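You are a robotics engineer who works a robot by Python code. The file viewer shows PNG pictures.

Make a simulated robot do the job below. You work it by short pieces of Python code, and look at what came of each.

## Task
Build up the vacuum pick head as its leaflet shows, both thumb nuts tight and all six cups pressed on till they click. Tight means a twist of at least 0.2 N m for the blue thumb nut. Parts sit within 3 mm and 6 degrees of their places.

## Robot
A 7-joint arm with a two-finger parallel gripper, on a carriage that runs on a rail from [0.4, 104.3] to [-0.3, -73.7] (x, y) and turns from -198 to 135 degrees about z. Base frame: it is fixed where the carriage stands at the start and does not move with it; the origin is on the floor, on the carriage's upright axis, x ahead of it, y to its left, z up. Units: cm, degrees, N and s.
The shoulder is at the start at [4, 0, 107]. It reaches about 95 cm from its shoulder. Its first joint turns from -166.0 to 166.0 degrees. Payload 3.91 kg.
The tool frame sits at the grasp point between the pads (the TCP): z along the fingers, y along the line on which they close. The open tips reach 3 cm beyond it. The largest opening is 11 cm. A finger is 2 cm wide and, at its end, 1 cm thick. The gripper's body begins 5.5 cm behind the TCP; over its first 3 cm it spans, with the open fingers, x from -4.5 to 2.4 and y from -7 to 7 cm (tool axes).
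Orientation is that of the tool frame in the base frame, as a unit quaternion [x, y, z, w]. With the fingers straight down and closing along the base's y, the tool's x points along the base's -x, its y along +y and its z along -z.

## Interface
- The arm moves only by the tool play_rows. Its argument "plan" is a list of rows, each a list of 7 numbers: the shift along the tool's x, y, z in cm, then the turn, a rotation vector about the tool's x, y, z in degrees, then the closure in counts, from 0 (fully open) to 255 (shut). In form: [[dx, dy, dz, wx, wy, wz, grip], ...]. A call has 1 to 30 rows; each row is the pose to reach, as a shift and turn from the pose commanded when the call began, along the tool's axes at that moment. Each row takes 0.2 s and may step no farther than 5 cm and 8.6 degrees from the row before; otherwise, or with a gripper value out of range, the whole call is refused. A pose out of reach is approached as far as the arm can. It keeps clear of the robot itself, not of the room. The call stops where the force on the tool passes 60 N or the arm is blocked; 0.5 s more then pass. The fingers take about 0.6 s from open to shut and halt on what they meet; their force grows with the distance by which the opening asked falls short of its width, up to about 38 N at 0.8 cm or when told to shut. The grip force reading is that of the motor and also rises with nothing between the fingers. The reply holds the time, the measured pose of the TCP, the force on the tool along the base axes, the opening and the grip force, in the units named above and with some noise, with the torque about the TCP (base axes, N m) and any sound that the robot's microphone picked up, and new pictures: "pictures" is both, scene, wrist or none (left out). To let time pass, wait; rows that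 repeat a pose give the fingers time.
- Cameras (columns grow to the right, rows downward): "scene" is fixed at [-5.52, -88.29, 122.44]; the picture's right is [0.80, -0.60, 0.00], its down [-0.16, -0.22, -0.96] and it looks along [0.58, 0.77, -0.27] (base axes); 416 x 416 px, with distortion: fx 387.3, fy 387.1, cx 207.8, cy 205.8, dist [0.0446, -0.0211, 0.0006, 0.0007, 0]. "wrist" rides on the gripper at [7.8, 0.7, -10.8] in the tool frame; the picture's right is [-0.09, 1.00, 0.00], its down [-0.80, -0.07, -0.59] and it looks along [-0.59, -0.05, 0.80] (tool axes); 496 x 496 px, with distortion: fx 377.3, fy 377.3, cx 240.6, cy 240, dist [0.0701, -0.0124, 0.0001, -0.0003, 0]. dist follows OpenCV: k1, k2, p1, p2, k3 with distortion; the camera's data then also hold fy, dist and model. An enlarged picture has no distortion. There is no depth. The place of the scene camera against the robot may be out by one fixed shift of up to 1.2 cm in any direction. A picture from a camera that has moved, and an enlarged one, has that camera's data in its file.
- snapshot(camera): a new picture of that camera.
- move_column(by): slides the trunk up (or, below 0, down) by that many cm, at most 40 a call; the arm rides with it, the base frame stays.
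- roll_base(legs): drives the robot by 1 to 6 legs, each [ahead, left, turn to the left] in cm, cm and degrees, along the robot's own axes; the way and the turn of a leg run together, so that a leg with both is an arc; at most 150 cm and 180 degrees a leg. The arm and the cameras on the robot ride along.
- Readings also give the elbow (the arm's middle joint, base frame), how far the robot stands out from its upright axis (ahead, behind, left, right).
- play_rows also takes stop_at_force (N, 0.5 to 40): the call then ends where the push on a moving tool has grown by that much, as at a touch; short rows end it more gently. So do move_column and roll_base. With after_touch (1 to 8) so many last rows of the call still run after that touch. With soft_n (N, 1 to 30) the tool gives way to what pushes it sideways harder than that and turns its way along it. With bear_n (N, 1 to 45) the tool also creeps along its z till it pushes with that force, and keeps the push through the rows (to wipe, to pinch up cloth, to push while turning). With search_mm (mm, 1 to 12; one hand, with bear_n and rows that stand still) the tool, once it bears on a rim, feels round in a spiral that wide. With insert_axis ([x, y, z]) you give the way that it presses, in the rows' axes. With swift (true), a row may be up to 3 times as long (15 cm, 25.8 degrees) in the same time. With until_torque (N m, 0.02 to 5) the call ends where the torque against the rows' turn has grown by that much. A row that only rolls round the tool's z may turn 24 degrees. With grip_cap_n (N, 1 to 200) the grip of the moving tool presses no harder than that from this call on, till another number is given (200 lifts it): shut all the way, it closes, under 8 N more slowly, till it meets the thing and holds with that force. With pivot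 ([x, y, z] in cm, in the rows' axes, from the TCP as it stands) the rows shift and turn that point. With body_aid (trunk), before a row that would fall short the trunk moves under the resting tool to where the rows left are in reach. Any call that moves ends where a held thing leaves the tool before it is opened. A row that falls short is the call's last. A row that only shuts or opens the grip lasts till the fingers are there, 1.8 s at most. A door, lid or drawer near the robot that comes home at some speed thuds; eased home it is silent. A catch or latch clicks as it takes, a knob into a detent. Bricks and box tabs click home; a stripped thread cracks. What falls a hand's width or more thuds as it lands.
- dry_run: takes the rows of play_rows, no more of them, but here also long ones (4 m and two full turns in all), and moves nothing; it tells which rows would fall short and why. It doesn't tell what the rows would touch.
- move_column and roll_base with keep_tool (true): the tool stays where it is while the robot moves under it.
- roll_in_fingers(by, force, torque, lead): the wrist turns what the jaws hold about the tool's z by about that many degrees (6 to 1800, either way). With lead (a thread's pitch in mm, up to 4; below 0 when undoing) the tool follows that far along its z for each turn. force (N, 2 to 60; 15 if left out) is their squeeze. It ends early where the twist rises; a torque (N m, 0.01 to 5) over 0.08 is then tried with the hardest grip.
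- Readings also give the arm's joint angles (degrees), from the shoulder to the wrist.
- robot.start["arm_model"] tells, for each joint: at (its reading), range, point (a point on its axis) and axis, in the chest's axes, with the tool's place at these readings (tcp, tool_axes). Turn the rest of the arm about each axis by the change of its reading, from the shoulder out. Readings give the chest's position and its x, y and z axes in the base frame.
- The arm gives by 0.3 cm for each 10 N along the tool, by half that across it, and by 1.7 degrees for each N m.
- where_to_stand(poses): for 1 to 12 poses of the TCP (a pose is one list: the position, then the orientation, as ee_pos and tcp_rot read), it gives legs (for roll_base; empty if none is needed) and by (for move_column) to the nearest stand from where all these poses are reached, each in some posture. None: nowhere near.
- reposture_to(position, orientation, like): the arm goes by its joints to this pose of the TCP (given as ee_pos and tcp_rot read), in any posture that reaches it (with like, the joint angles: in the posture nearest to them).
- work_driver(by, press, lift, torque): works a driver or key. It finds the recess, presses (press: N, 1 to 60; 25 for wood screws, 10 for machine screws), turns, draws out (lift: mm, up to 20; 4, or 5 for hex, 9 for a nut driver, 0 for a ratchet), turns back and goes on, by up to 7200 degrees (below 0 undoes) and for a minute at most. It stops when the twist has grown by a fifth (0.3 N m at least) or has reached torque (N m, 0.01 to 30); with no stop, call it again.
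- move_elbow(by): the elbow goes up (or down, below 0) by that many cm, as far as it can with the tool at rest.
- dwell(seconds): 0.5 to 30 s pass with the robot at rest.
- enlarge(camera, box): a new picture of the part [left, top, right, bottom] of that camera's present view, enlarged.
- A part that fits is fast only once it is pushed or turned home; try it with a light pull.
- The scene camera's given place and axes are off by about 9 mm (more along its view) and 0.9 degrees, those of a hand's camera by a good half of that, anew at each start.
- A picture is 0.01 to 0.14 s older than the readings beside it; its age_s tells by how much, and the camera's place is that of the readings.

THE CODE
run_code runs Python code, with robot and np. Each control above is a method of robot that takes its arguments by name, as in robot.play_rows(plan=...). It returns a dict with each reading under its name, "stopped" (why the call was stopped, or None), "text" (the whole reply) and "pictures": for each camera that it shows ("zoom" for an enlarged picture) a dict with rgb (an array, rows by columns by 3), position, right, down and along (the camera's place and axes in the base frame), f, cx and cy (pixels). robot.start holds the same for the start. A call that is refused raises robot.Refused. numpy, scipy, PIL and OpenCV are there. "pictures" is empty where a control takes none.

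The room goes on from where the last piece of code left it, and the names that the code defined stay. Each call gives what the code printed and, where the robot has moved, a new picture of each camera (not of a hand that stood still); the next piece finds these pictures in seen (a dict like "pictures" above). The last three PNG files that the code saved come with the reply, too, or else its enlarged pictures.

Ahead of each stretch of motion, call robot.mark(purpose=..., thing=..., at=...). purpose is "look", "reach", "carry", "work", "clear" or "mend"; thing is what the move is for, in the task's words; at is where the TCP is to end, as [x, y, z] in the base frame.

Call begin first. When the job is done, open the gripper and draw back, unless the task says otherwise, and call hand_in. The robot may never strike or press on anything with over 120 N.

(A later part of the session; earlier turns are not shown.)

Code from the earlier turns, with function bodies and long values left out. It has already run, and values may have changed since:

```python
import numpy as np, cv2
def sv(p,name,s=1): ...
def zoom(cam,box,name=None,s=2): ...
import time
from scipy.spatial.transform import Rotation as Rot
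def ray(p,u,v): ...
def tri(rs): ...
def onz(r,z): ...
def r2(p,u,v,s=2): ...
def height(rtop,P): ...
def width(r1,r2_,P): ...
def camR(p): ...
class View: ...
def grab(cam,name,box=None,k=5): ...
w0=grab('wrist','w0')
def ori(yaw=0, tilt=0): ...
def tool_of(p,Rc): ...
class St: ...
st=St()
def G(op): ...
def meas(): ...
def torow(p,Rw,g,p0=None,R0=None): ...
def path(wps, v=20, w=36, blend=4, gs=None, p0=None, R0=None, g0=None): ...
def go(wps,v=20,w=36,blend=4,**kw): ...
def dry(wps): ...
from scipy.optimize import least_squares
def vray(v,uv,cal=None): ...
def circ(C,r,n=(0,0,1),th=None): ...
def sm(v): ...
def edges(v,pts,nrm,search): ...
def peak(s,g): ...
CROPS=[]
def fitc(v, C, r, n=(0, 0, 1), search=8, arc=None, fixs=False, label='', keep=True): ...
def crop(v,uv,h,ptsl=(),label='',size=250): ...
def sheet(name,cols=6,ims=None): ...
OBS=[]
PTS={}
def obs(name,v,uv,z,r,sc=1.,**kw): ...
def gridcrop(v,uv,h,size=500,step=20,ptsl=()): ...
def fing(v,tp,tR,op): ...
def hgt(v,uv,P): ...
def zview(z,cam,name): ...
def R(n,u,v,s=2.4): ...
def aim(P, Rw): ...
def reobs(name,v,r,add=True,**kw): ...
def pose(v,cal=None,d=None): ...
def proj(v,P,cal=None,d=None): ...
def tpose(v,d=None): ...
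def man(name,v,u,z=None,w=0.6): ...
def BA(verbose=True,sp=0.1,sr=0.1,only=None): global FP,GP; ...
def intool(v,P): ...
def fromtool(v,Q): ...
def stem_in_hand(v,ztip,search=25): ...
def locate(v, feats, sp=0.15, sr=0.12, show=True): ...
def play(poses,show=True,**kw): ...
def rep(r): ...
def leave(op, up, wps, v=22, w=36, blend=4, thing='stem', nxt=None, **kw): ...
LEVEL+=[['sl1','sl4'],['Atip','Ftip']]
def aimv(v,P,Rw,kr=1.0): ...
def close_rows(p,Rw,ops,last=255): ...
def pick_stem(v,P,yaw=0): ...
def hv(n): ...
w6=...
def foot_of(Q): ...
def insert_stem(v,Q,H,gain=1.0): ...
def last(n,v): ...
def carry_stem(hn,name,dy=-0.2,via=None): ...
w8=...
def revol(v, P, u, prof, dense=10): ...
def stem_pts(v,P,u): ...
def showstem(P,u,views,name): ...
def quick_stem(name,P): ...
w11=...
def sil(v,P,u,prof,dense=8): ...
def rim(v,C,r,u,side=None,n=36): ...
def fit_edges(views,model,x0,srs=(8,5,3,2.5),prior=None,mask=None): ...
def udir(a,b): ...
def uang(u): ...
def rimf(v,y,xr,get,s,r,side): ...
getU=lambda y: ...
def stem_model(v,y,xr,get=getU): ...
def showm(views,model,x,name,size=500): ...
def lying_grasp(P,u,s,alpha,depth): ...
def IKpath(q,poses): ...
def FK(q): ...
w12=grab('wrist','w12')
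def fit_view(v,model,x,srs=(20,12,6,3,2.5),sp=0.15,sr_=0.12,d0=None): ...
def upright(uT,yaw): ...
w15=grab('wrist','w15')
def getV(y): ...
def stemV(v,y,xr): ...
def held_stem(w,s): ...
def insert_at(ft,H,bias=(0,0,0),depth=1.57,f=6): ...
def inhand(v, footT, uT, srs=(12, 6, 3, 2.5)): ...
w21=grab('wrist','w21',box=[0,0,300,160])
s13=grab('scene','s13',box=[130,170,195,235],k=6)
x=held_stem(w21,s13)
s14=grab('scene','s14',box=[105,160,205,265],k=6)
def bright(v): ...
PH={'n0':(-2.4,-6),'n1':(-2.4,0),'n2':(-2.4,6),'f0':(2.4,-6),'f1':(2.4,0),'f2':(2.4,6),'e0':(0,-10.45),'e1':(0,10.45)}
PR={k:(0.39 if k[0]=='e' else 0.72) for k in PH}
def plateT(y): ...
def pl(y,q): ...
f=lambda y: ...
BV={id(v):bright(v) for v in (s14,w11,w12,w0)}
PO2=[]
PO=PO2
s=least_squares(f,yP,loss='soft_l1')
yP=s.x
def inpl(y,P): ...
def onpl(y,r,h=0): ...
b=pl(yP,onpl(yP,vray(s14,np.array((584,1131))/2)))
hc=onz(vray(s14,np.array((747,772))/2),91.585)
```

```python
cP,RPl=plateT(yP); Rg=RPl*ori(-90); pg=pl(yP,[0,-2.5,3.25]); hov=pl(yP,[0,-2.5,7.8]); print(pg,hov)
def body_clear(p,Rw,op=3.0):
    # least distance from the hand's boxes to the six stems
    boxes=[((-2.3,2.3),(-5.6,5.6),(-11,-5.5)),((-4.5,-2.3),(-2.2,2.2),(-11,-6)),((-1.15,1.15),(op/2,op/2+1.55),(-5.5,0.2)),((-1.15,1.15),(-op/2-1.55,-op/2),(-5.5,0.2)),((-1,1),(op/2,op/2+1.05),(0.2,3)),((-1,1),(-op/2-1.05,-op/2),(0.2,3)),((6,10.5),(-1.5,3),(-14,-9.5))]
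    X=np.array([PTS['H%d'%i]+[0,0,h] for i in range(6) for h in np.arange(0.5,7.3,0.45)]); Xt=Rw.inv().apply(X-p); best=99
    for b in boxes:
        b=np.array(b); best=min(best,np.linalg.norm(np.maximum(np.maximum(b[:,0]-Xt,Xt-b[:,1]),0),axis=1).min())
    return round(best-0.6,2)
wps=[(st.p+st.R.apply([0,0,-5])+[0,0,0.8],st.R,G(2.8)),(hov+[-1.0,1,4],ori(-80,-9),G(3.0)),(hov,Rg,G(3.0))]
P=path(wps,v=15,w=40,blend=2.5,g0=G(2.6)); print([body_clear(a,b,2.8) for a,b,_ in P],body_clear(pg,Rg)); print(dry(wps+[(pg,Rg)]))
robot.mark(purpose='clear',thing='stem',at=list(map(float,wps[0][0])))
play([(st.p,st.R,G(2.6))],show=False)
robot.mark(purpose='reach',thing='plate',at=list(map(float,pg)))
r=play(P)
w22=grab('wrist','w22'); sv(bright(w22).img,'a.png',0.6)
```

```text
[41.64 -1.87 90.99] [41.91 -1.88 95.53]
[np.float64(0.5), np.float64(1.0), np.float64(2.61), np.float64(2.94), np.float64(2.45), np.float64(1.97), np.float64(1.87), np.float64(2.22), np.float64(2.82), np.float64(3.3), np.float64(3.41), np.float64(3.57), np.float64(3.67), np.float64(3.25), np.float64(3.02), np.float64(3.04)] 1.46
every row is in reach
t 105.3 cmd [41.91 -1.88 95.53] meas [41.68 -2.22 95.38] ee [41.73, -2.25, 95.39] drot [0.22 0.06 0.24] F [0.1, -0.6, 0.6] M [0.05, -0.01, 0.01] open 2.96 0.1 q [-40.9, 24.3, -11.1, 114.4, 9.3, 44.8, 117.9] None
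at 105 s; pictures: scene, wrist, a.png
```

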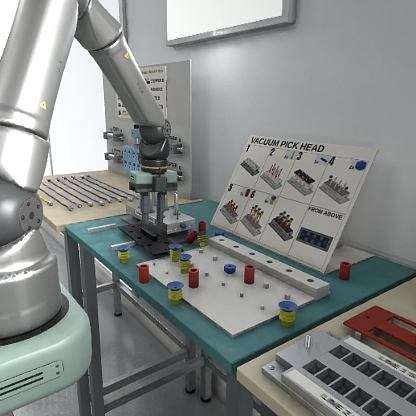

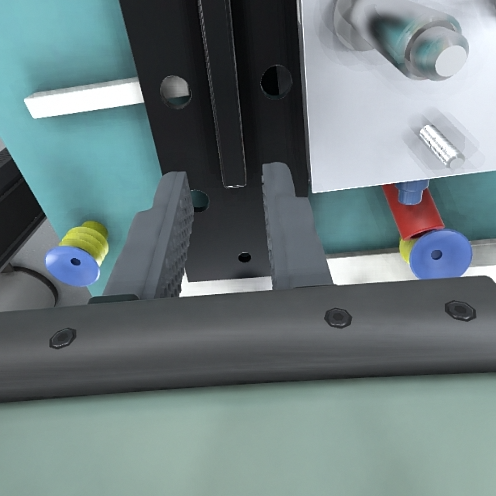

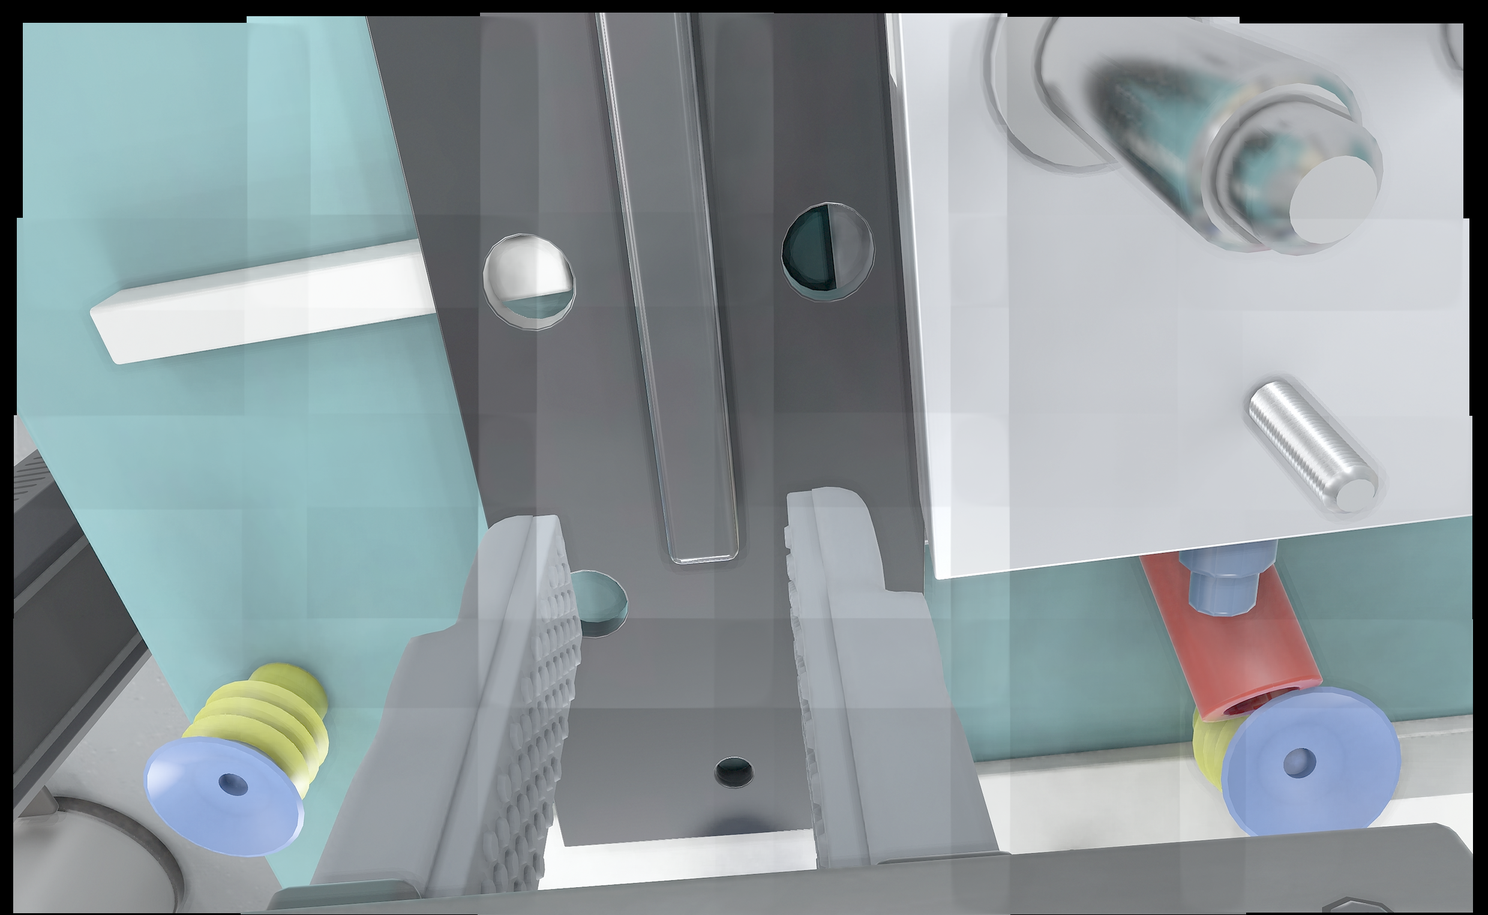

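```python
b22=bright(w22); nP=RPl.apply([0,0,1])
PTS['stud0']=np.array([49.65,-1.32,94.29])
for k in PH: PTS['P'+k]=pl(yP,PH[k])
for v,k,u,_ in PO: OBS.append(('P'+k,v,u,0.7))
for k,uv,arc in [('n1',(529,282),None),('f1',(828,251),None),('n0',(590,603),(-110,100)),('e0',(734,772),None)]:
    C=onz(vray(w22,np.array(uv)/.6),PTS['P'+k][2]); u,rr,e=fitc(b22,C,PR[k]+0.01,n=nP,arc=arc,label=k); print(k,rr,e); OBS.append(('P'+k,w22,u,0.7))
obs('stud0',w22,(1355,494),94.29,0.198,.6,search=4); obs('cup5',w22,(224,795),89.75,1.58,.6)
for v in (w6,w8,w11,w15):
    for n,u in v.U:
        if not(v is w8 and n=='sl4'): OBS.append((n,v,u,0.6))
LEVEL.append(['stud0','stud1']); LEVEL.append(['cup1','cup5'])
sheet('a.png'); t=time.time(); BA(only=('H','P','stud','cup5')); print(time.time()-t)
PO=[(o[1],o[0][1:],o[2],1) for o in OBS if o[0][0]=='P' and o[0][1:] in PH]
s=least_squares(f,yP,loss='soft_l1'); yP=s.x; print(yP,np.round(s.fun,1))
```

```text
n1 0.7206536083588228 0.3602628729532381
f1 0.7222432445988445 0.6994445742729588
n0 0.7253961494804083 0.2542276406002329
e0 0.3988957873119693 0.2961091079505649
stud0 w22 [2258.68  825.59] 0.197 0.17
cup5 w22 [ 373.55 1331.57] 1.579 0.18
wrist [ 0.59  0.22 -0.16 -0.07 -0.16  0.59] [0.02 0.04 0.05 0.08 0.06 0.04]
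scene [-0.   -1.06  2.21  0.49  0.07 -0.54] [0.09 0.08 0.11 0.03 0.05 0.04]
finger [0.97 3.02 0.09] [ 0.66 -5.66 -8.82  2.22 -5.45 -7.39] cost 28.591153624597407
w0 d [-0.03  0.01  0.08  0.01  0.    0.03] true [ 23.46 -37.97 118.32] sd [0.05 0.05 0.05 0.05 0.05 0.04]
w1 d [-0.01 -0.08 -0.1  -0.03  0.   -0.03] true [ 30.72 -36.27  99.87] sd [0.04 0.04 0.04 0.05 0.05 0.04]
w2 d [ 0.01  0.05 -0.04  0.03 -0.02  0.02] true [ 31.17 -36.16  94.05] sd [0.04 0.04 0.04 0.05 0.06 0.05]
w3 d [ 0.05 -0.01 -0.06  0.04  0.    0.03] true [ 52.46  16.08 102.1 ] sd [0.04 0.05 0.05 0.09 0.09 0.06]
w5 d [-0.08  0.07 -0.    0.01  0.    0.02] true [ 58.25 -11.85 100.25] sd [0.04 0.04 0.04 0.08 0.09 0.05]
w7 d [ 0.05 -0.01 -0.08 -0.   -0.02  0.01] true [ 51.08 -20.86 101.16] sd [0.04 0.04 0.04 0.07 0.09 0.04]
w8 d [ 0.05 -0.08  0.02 -0.04  0.03 -0.07] true [52.18  3.13 99.95] sd [0.04 0.04 0.04 0.09 0.07 0.06]
w9 d [ 0.   -0.06  0.02  0.04  0.01 -0.07] true [ 36.92 -45.07 106.89] sd [0.04 0.05 0.04 0.06 0.06 0.04]
w12 d [-0.1  -0.03  0.12 -0.02 -0.02  0.04] true [ 47.17 -11.15 105.29] sd [0.03 0.04 0.04 0.07 0.07 0.05]
w13 d [ 0.04  0.14 -0.01  0.01 -0.   -0.  ] true [ 54.24 -55.49  93.31] sd [0.05 0.06 0.1  0.1  0.1  0.1 ]
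w11 d [ 0.03  0.07  0.05 -0.02 -0.01 -0.01] true [47.27 15.13 99.9 ] sd [0.04 0.05 0.04 0.08 0.1  0.07]
w22 d [0.07 0.08 0.04 0.02 0.   0.03] true [41.75 -2.15 95.42] sd [0.04 0.04 0.04 0.09 0.1  0.07]
w6 d [-0.07 -0.06 -0.03 -0.01 -0.01 -0.01] true [52.1   9.37 99.91] sd [0.04 0.04 0.04 0.09 0.1  0.06]
w15 d [-0.04 -0.08 -0.01  0.03  0.01 -0.03] true [45.71  9.59 98.98] sd [0.05 0.04 0.04 0.08 0.1  0.09]
H0 [47.24  3.15 91.55] s0[0.3 0.1] w12[0. 0.] w6[0.2 0.2] w8[-0.1 -0. ] w11[-0.2 -0.1] w15[-0.1 -0.2]
H1 [47.26  9.16 91.55] s0[0.2 0.1] w3[0.  0.2] w6[-0.3 -1.1] w8[0. 0.] w11[0.2 0.2] w15[0.  0.2]
H2 [47.27 15.17 91.55] s0[-0.1 -0.1] w3[-0.  -0.2] w6[0.  0.4]
H3 [52.05  3.14 91.55] w3[-0.  -0.1] s0[0.6 0.2] w6[0.  0.3]
H4 [52.06  9.15 91.55] s0[ 0.2 -0.1] w3[ 0. -0.]
H5 [52.07 15.16 91.55] s0[-0.  -0.1] w3[-0.  0.]
Pe0 [40.84 -9.7  87.69] s14[-0.1 -0.1] w0[-0.1 -0. ] w22[ 0. -0.]
Pe1 [42.46 11.05 87.68] s14[-0.1  0. ] w11[-0.  0.]
Pf0 [43.58 -5.5  87.55] s14[ 0.1 -0. ] w12[ 0. -0.]
Pf1 [44.04  0.48 87.56] w12[-0.  0.] w22[-0. -0.]
Pn0 [38.79 -5.14 87.82] s14[ 0.1 -0. ] w22[-0. -0.]
Pn1 [39.26  0.85 87.82] s14[0.1 0. ] w22[-0. -0.]
cup5 [30.89 -7.48 89.69] s14[-0.1 -0.1] w22[0. 0.]
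stud0 [49.62 -1.25 94.38] w8[0. 0.] w12[-0.1 -0.1] w22[0. 0.]
stud1 [49.69 19.59 94.38] w3[-0.  0.] s0[-1.2 -1.9] w11[ 0.  -0.1]
13.505300045013428
[41.65  0.67 87.69  0.12  3.25 -4.47] [ 0.1 -0.2  0.2 -0.1 -0.1  0.  -0.1 -0.1  0.5  0.3 -0.4 -0.3  3.5  0.4 -0.8  0.1 -0.2 -0.6  0.  -0.5 -2.2  0.1 -0.1  0.2 -0.5 -0.6  0.2 -0.6  0.6  3. ]
at 105 s; pictures: a.png
```

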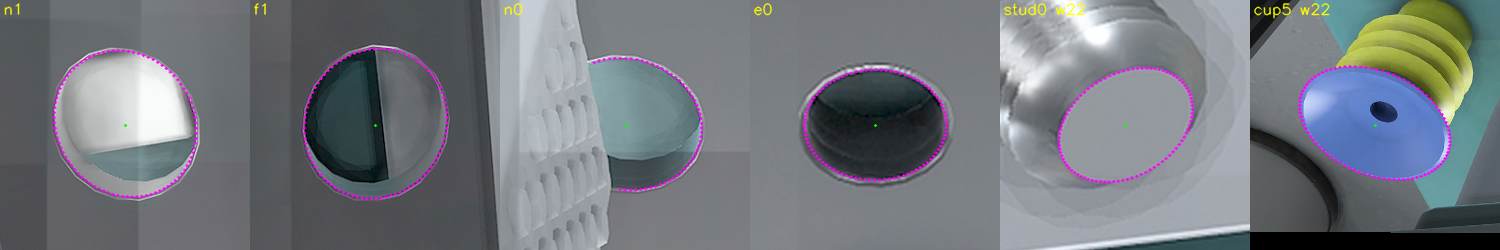

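```python
PH['e0']=(0,-10.4); PH['e1']=(0,10.4)
s=least_squares(f,yP,loss='soft_l1'); yP=s.x; print(yP)
cP,RPl=plateT(yP); Rg=RPl*ori(-90); pg=pl(yP,[0,-2.5,3.22])
p,Rw=aimv(w22,pg,Rg,0.5); p=pg+0.75*(p-pg)
r=play(path([(p,Rw,G(2.2))],v=7)+close_rows(p,Rw,[1.8,1.4,1.0])+[(p,Rw,255)])
w23=grab('wrist','w23',box=[60,0,400,300]); sv(bright(w23).img,'a.png',0.6)
s15=grab('scene','s15',box=[110,195,190,265],k=6); sv(bright(s15).img,'b.png',2)
```

```text
[41.65  0.67 87.69  0.06  3.27 -4.47]
t 107.9 cmd [41.76 -1.63 90.99] meas [41.73 -1.83 91.04] ee [41.74, -1.83, 90.85] drot [0.04 0.06 0.04] F [0.3, -1.2, 0.7] M [0.09, -0.05, -0.05] open 1.18 38.2 q [-40.6, 29.4, -10.4, 115.3, 10.8, 38.9, 117.3] ['mean force: [-0.18, -0.21, 0.03]']
at 108 s; pictures: scene, wrist, a.png, b.png
```

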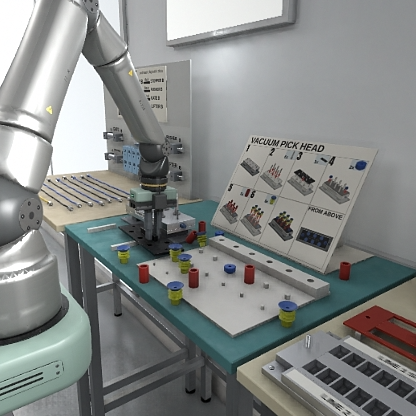

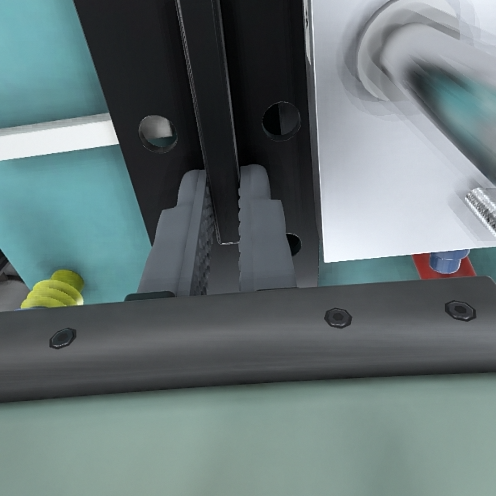

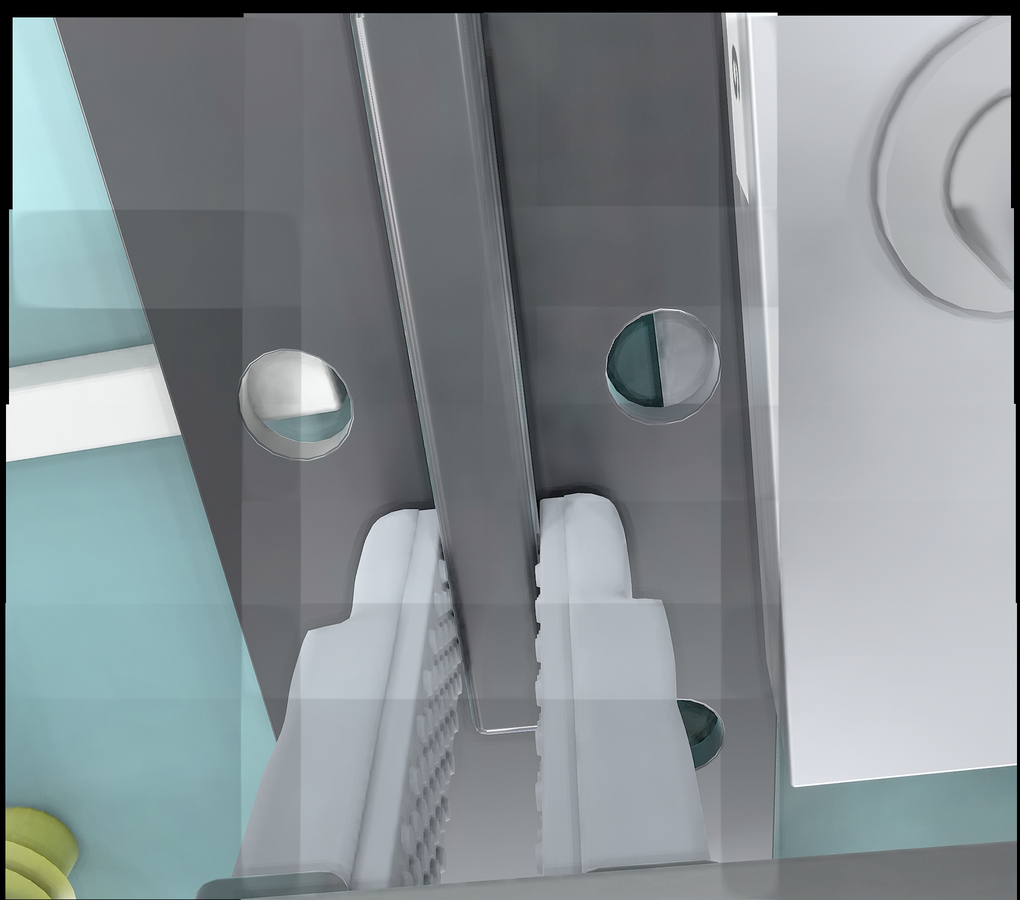

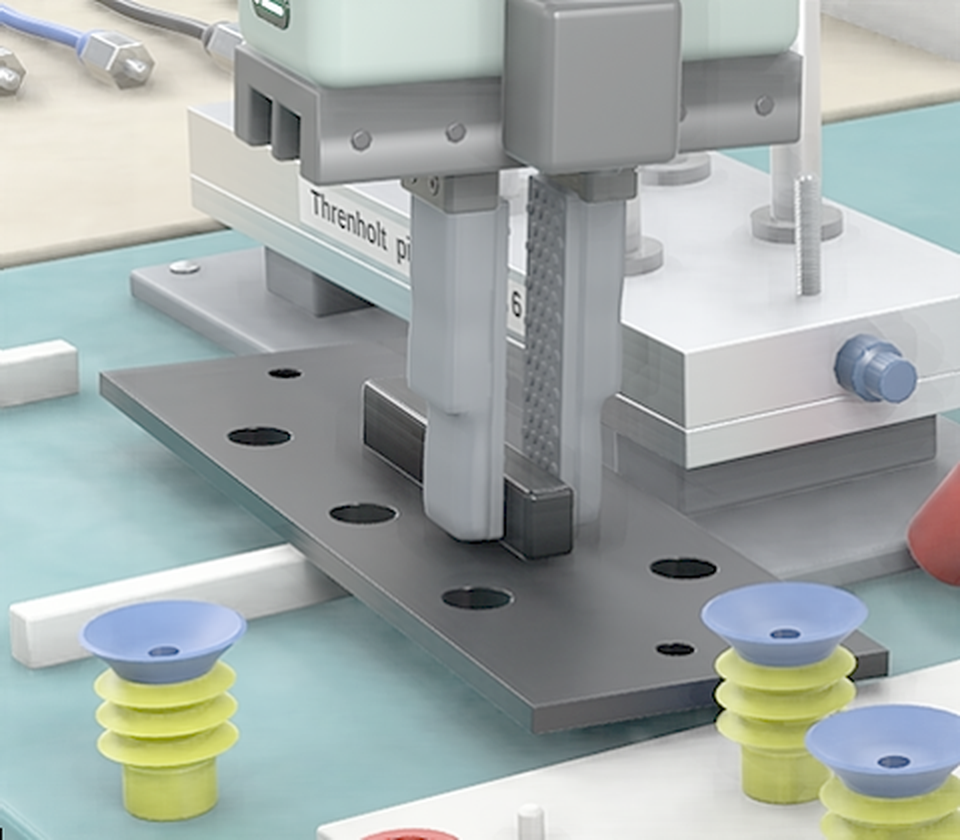

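```python
robot.mark(purpose='carry',thing='plate',at=[49.66,6.66,95.8])
R0=st.R; R1=ori(-90.15); Rh=R0*Rot.from_rotvec((R0.inv()*R1).as_rotvec()*0.4)
p0=st.p.copy()
P=path([(p0+[-0.25,0,0.55],R0),(p0+[-2.3,0.3,0.85],Rh),(p0+[-2.4,1.0,6.0],R1)],v=5,blend=0.5)
cT=st.mR.inv().apply(cP-st.mp); RT=st.mR.inv()*RPl
for a,b,_ in P: print([np.round(a+b.apply(cT+RT.apply(q)),1).tolist() for q in ([4,12.2,0],[4,-12.2,-.5],[-4,-12.2,-.5])])
r=play(P)
w24=grab('wrist','w24',box=[60,0,400,300]); sv(bright(w24).img,'a.png',0.6)
s16=grab('scene','s16',box=[100,175,190,250],k=6); sv(bright(s16).img,'b.png',2)
```

```text
[[46.5, 12.7, 87.6], [44.6, -11.6, 87.1], [36.6, -11.0, 87.6]]
[[46.2, 12.7, 88.0], [44.3, -11.6, 87.5], [36.3, -11.0, 87.9]]
[[45.2, 12.9, 88.1], [43.6, -11.4, 87.7], [35.6, -10.9, 88.0]]
[[44.2, 13.1, 88.4], [42.9, -11.2, 87.9], [35.0, -10.8, 88.2]]
[[43.9, 13.3, 89.2], [42.8, -11.1, 88.6], [34.9, -10.8, 88.9]]
[[43.7, 13.5, 90.1], [42.9, -10.9, 89.6], [34.9, -10.7, 89.8]]
[[43.6, 13.6, 91.0], [43.0, -10.8, 90.5], [35.0, -10.6, 90.7]]
[[43.5, 13.8, 92.0], [43.1, -10.6, 91.5], [35.1, -10.5, 91.6]]
[[43.4, 13.9, 92.9], [43.2, -10.5, 92.4], [35.2, -10.4, 92.4]]
[[43.3, 14.0, 93.5], [43.2, -10.4, 92.9], [35.2, -10.4, 92.9]]
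[[43.3, 14.1, 93.7], [43.3, -10.3, 93.1], [35.3, -10.3, 93.1]]
t 110.4 cmd [39.36 -0.63 96.99] meas [39.17 -1.   97.02] ee [39.15, -1.03, 96.86] drot [-0.06 -0.07 -0.06] F [-0.1, -0.1, -3.2] M [-0.06, 0.0, 0.0] open 1.18 37.8 q [-45.8, 19.9, -11.9, 118.5, 5.8, 42.1, 120.4] None
at 110 s; pictures: scene, wrist, a.png, b.png
```

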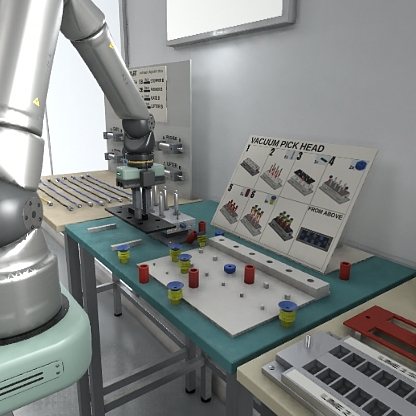

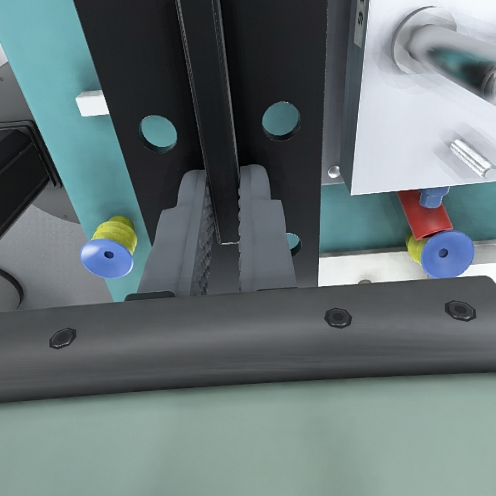

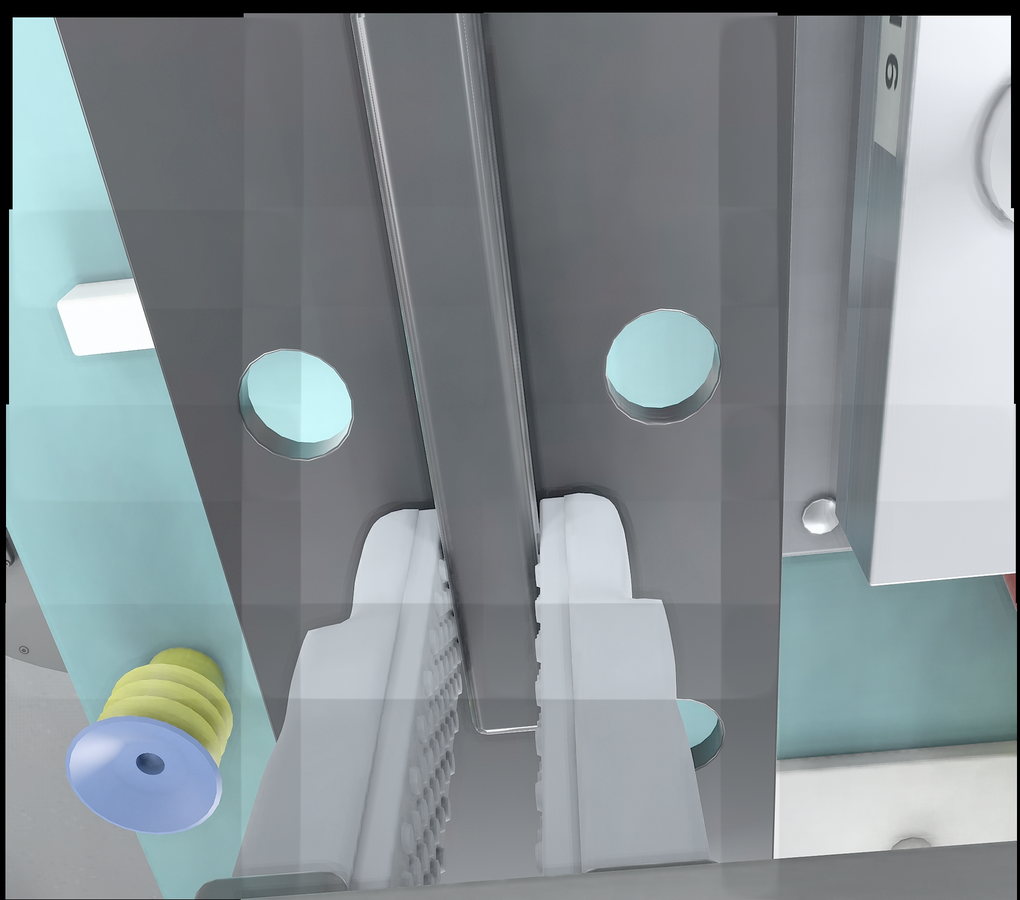

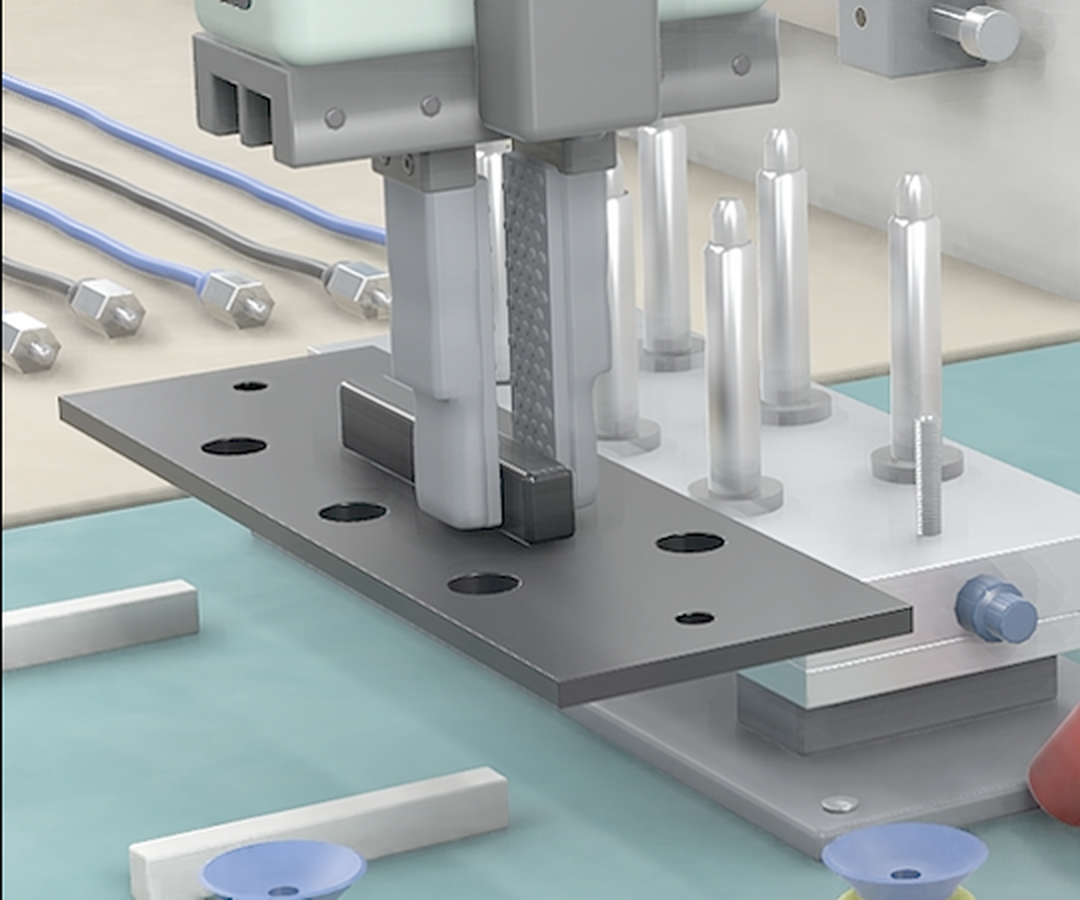

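```python
def fit_plate(y0,items,prior=(0.3,0.3,0.3,0.5,0.5,0.5),search=10):
    O=[]; n=plateT(y0)[1].apply([0,0,1]); B={}
    for v,k,arc in items:
        b=B.setdefault(id(v),bright(v)); u,rr,e=fitc(b,pl(y0,PH[k]),PR[k]+(0.005 if v.cam=='wrist' else -0.015),n=n,search=search if v.cam=='wrist' else 4,arc=arc,label=k+v.name); O.append((v,k,u))
    g=lambda y: np.r_[np.concatenate([(proj(v,pl(y,PH[k]))-u)/(1.0 if v.cam=='wrist' else 0.3) for v,k,u in O]),(y-y0)/np.array(prior)]
    s=least_squares(g,y0,loss='soft_l1'); print('plate',s.x,np.round(s.fun[:-6],1)); return s.x
def plate_pred(v):
    tp,tR=tpose(v); return np.r_[tp+tR.apply(cT),(tR*RT).as_rotvec(degrees=True)]
locate(w24,[('cup5',1.58)]); CROPS.clear()
y=fit_plate(plate_pred(w24),[(w24,'n1',None),(w24,'f1',None),(w24,'f0',(-90,70))]+[(s16,k,None) for k in('n0','n1','n2','f0','e0','e1')],search=20); sheet('a.png')
tp,tR=tpose(w24); cT=tR.inv().apply(y[:3]-tp); RT=tR.inv()*plateT(y)[1]; print(cT,(ori(-90)*RT).as_rotvec(degrees=True))
HC=np.mean([PTS['H%d'%i] for i in range(6)],0); HR=Rot.from_euler('z',-0.13,degrees=True); print(HC)
Rw=HR*RT.inv(); ztip=HC[2]+7.2
pT=np.r_[HC[:2],ztip+0.5+0.55]-Rw.apply(cT); print(pT)
```

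```text
w24 d [ 0.11 -0.   -0.06  0.   -0.01  0.01] true [39.29 -1.   96.96] rot [  0.02  -0.11 -90.2 ] cup5[ 0. -0.]
plate [39.29  1.48 93.63  0.2  -0.18 -0.02] [ 1.8  0.1 -1.2 -0.8 -2.8  0.2  0.9 -0.4  0.6 -0.  -0.1  0.3 -0.  -0.2 -0.1  0.1  0.  -0.5]
[ 2.48 -0.02  3.33] [ 0.25 -0.1   0.18]
[49.66  9.15 91.55]
[ 49.67   6.69 103.14]
at 110 s; pictures: a.png
```

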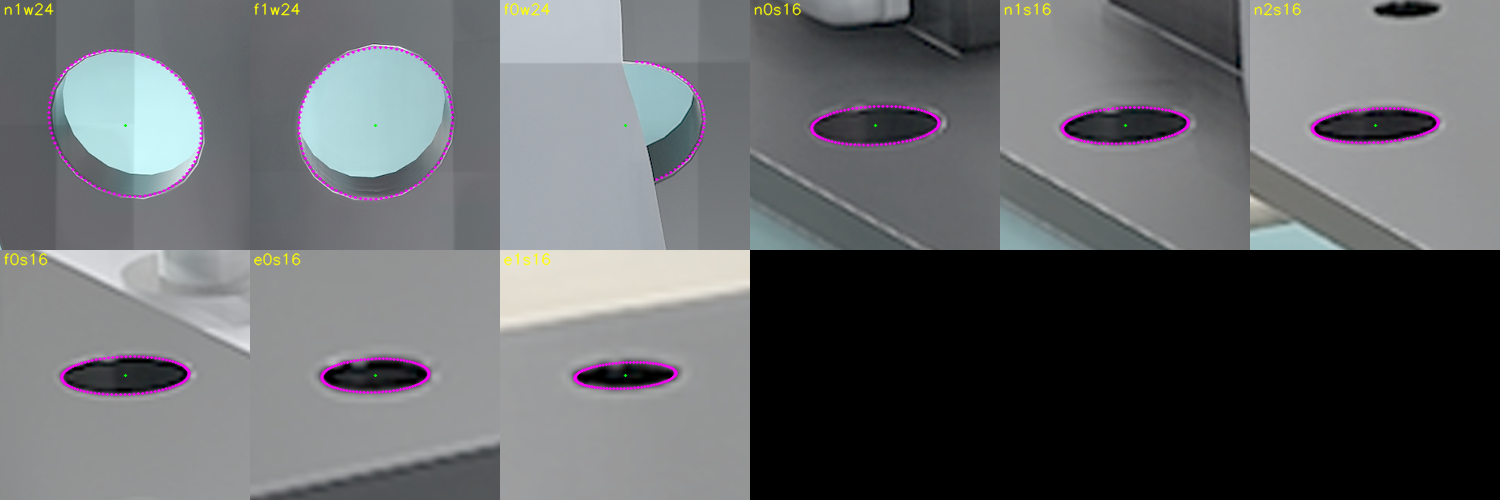

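```python
pT=pT+[0.05,0.15,0]
r=go([(np.r_[st.p[:2]+[0,2],pT[2]+1.8],Rw),(pT+[0,0,1.8],Rw),(pT,Rw)],v=11,blend=2.0)
w25=grab('wrist','w25'); sv(bright(w25).img,'a.png',0.6)
s17=grab('scene','s17',box=[115,160,205,235],k=6); sv(bright(s17).img,'b.png',2)
```

```text
t 113.5 cmd [ 49.72   6.84 103.14] meas [ 49.64   6.62 103.17] ee [49.47, 6.66, 102.99] drot [ 0.12 -0.18  0.06] F [0.0, 0.3, -3.6] M [-0.04, 0.02, -0.03] open 1.18 37.9 q [-43.9, 31.4, -11.5, 88.0, 6.6, 61.3, 121.0] None
at 113 s; pictures: scene, wrist, a.png, b.png
```

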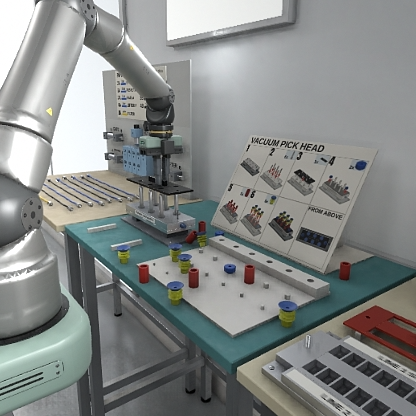

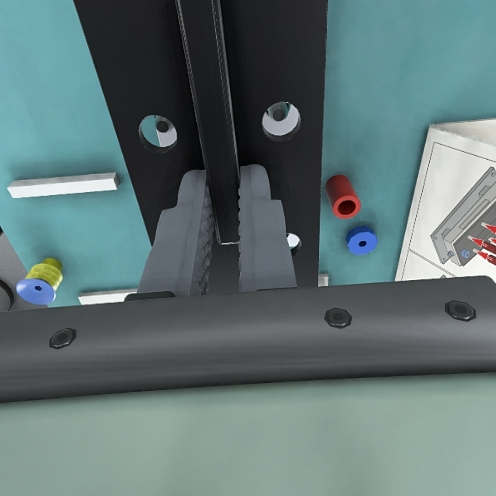

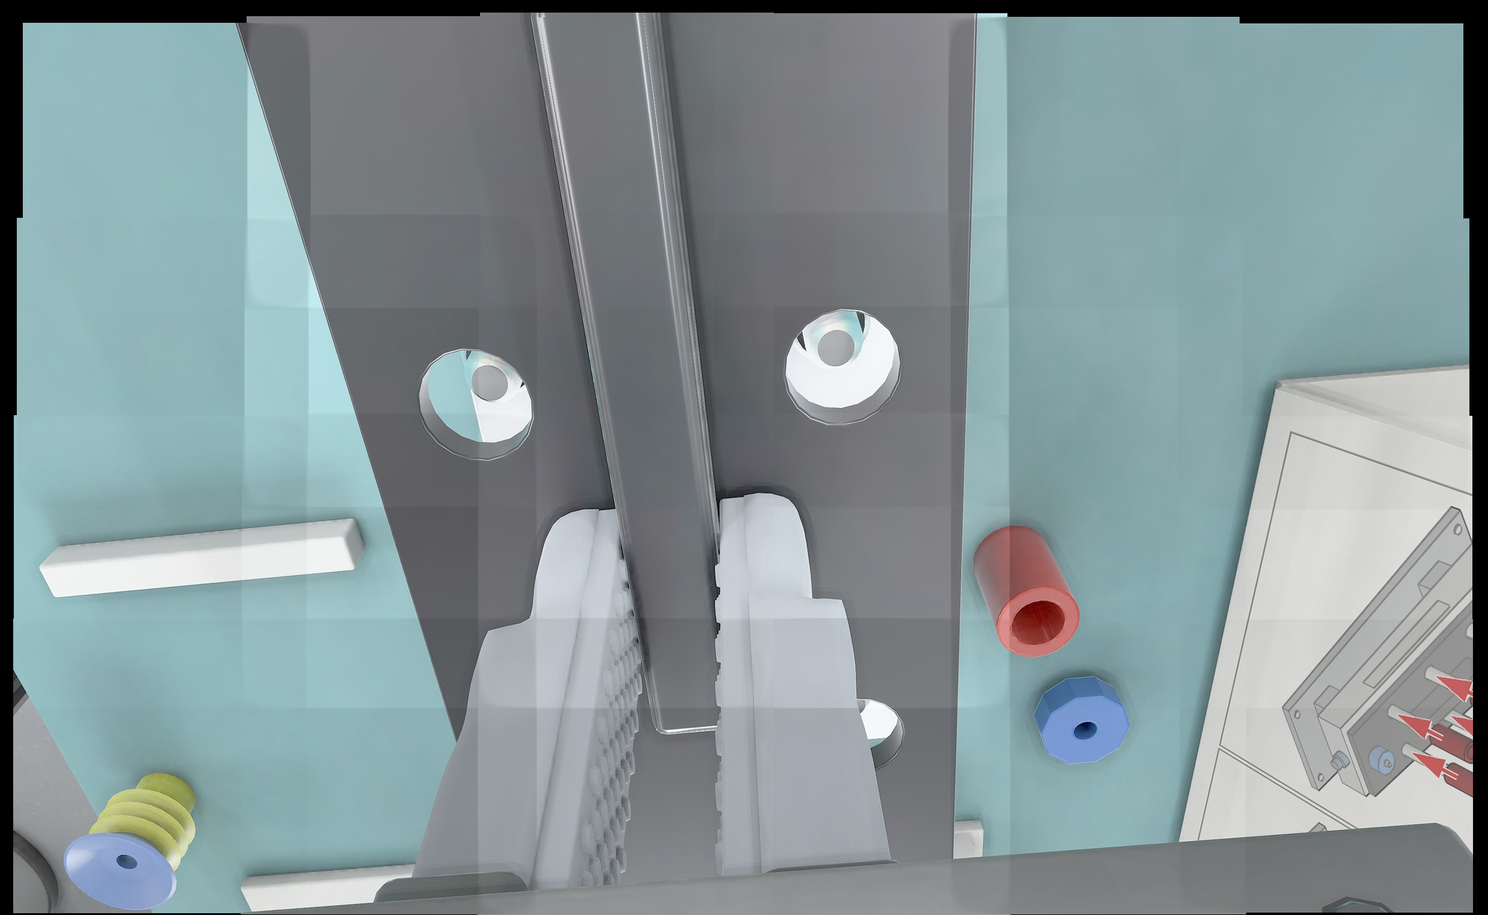

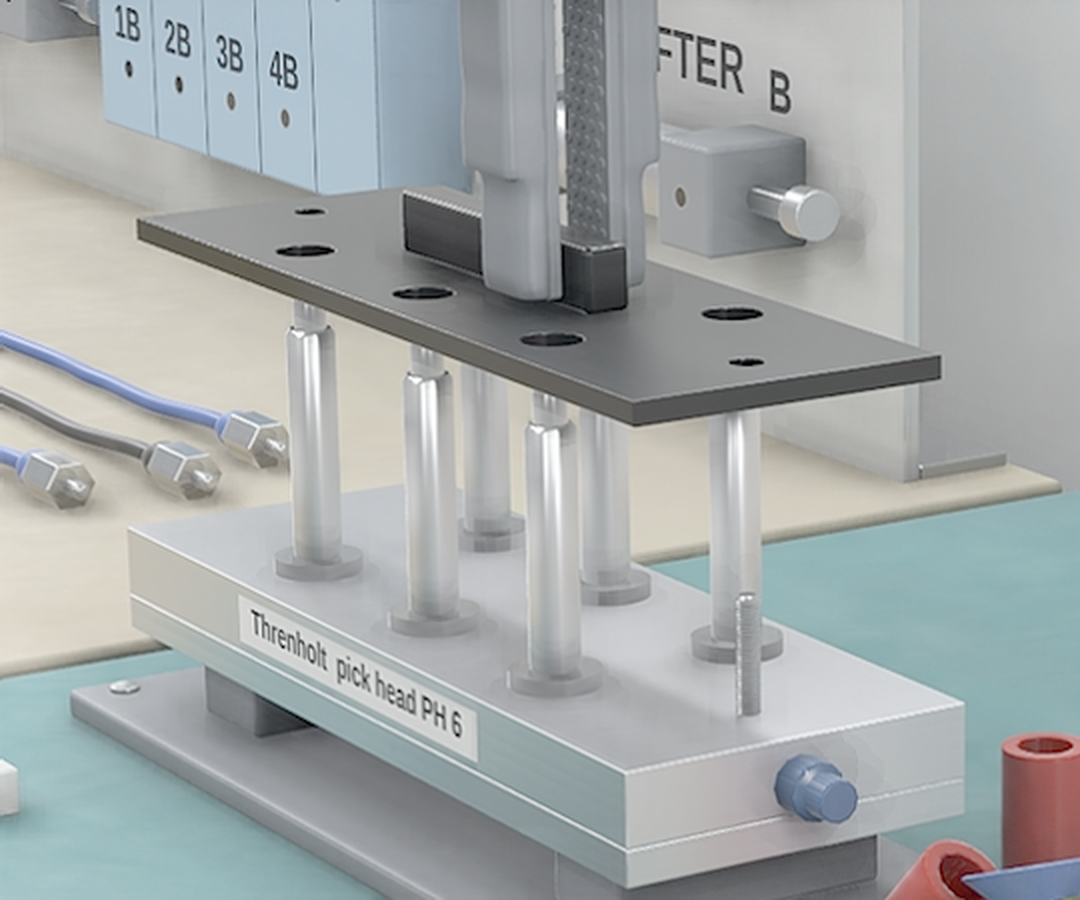

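```python
locate(w25,[('cup5',1.58),('sl4',0.66),('nut2',0.335)])
for n,uv in (('H1',(490,383)),('H4',(836,347))):
    C=onz(vray(w25,np.array(uv)/.6),ztip); u,rr,e=fitc(w25,C,0.247,search=4); print(n,'tip',onz(vray(w25,u),ztip),PTS[n],rr)
y=fit_plate(plate_pred(w25),[(w25,'n1',None),(w25,'f1',None)]+[(s17,k,None) for k in('n0','n1','n2','f0','e0','e1')],search=10); sheet('a.png')
print(plate_pred(w25),HC)
```

```text
w25 d [ 0.   -0.   -0.11  0.04 -0.03  0.05] true [ 49.65   6.62 103.06] rot [  0.02  -0.15 -90.2 ] cup5[ 0. -0.] sl4[-0.2  0.2] nut2[ 0.2 -0.2]
H1 tip [47.27  9.05 98.75] [47.26  9.16 91.55] 0.25010552389387825
H4 tip [52.05  9.03 98.75] [52.06  9.15 91.55] 0.24897601122187257
plate [49.66  9.09 99.71 -0.   -0.05 -0.08] [ 3.5  0.1  0.2  0.3 -0.5 -0.2  0.  -0.1 -0.8  0.2 -0.4  0.1 -0.3  0.1 -0.6 -0.1]
[49.64  9.1  99.73  0.17 -0.21 -0.02] [49.66  9.15 91.55]
at 113 s; pictures: a.png
```

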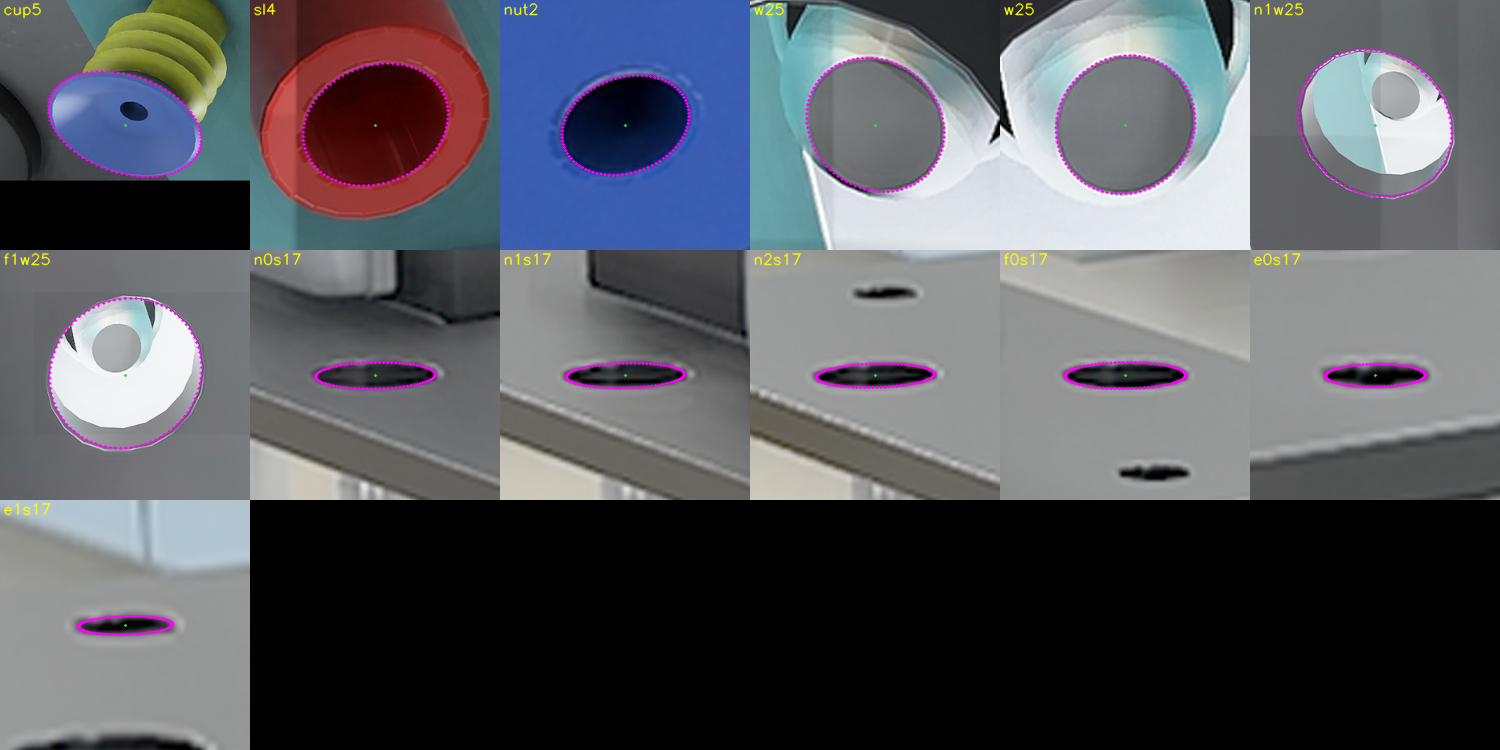

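```python
p=st.p+[0,0.02,0]; z0=tpose(w25)[0][2]
dzs=list(np.arange(0.2,7.2,0.33))+[7.3,7.45,7.6]
r=play([(p+[0,0,-dz],st.R,255) for dz in dzs],stop_at_force=6); print('went',z0-st.mp[2])
s18=grab('scene','s18',box=[115,165,205,240],k=6); sv(bright(s18).img,'b.png',2)
```

```text
t 115.4 cmd [ 49.72   6.86 101.55] meas [ 49.54   6.35 101.55] ee [49.47, 6.48, 101.49] drot [ 0.05 -0.14  0.13] F [0.3, 0.1, -3.1] M [-0.1, 0.01, 0.03] open 1.18 38.3 q [-43.7, 32.1, -11.4, 89.3, 6.8, 59.3, 120.7] ["stopped in row 7: the force on the tool changed by as much as was asked; the commanded pose now lies on the row's line, as far along as the tool got"]
went 1.5117895953634104
at 115 s; pictures: scene, wrist, b.png
```

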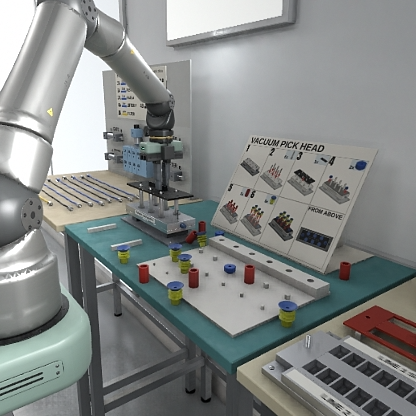

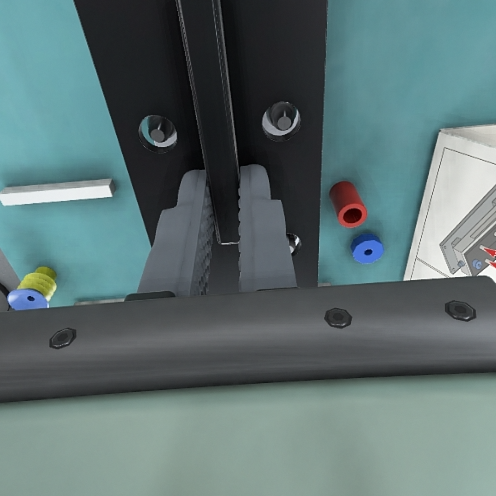

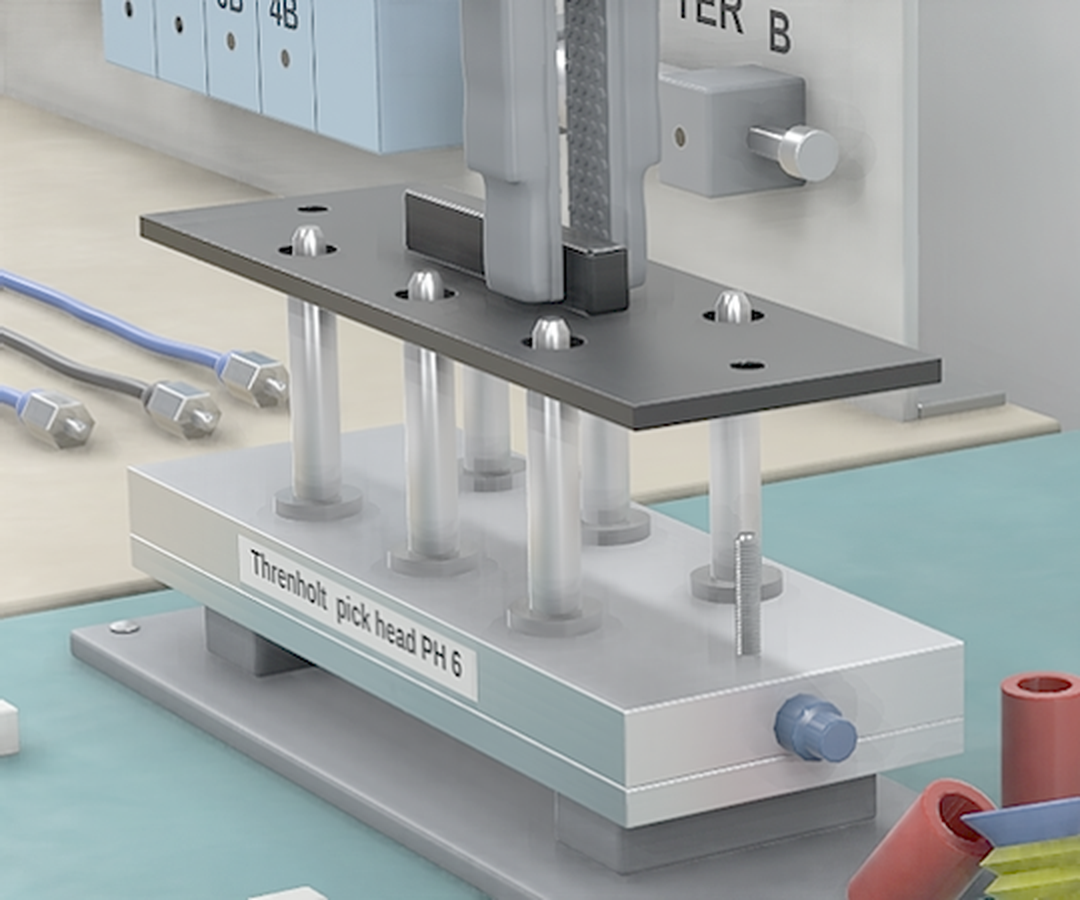

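```python
def plate_check(wn,sv_):
    w=grab('wrist',wn,box=[0,80,400,300])
    locate(w,[('cup5',1.58,(180,360)),('sl4',0.66),('nut2',0.335)])
    y=fit_plate(plate_pred(w),[(w,'n1',None),(w,'f1',None)]+[(sv_,k,None) for k in('e0','e1')],search=10,prior=(0.1,0.1,0.1,0.3,0.3,0.3))
    for n,k in (('H1','n1'),('H4','f1')):
        u,rr,e=fitc(w,np.r_[PTS[n][:2]-[0,0.1],ztip],0.247,search=22); print(n,'tip',onz(vray(w,u),ztip),'hole',pl(y,PH[k]),rr,e)
    sheet('a.png'); print(plate_pred(w),HC); return w,y
w26,y=plate_check('w26',s18)
```

```text
w26 d [ 0.05  0.04 -0.02  0.01 -0.02  0.04] true [ 49.59   6.39 101.53] rot [ -0.1   -0.19 -90.13] sl4[-0.1  0. ] nut2[ 0.1 -0.1]
plate [49.59  8.9  98.28 -0.18  0.12 -0.12] [-3.  -1.3  0.6  0.9  2.2  0.3 -0.   0.1]
H1 tip [47.3   9.02 98.75] hole [47.19  8.9  98.28] 0.2509953690314571 0.3944656845657599
H4 tip [52.06  9.02 98.75] hole [51.99  8.89 98.27] 0.24819529928004 0.09133570449702264
[49.58  8.87 98.19  0.06 -0.16  0.05] [49.66  9.15 91.55]
at 115 s; pictures: a.png
```

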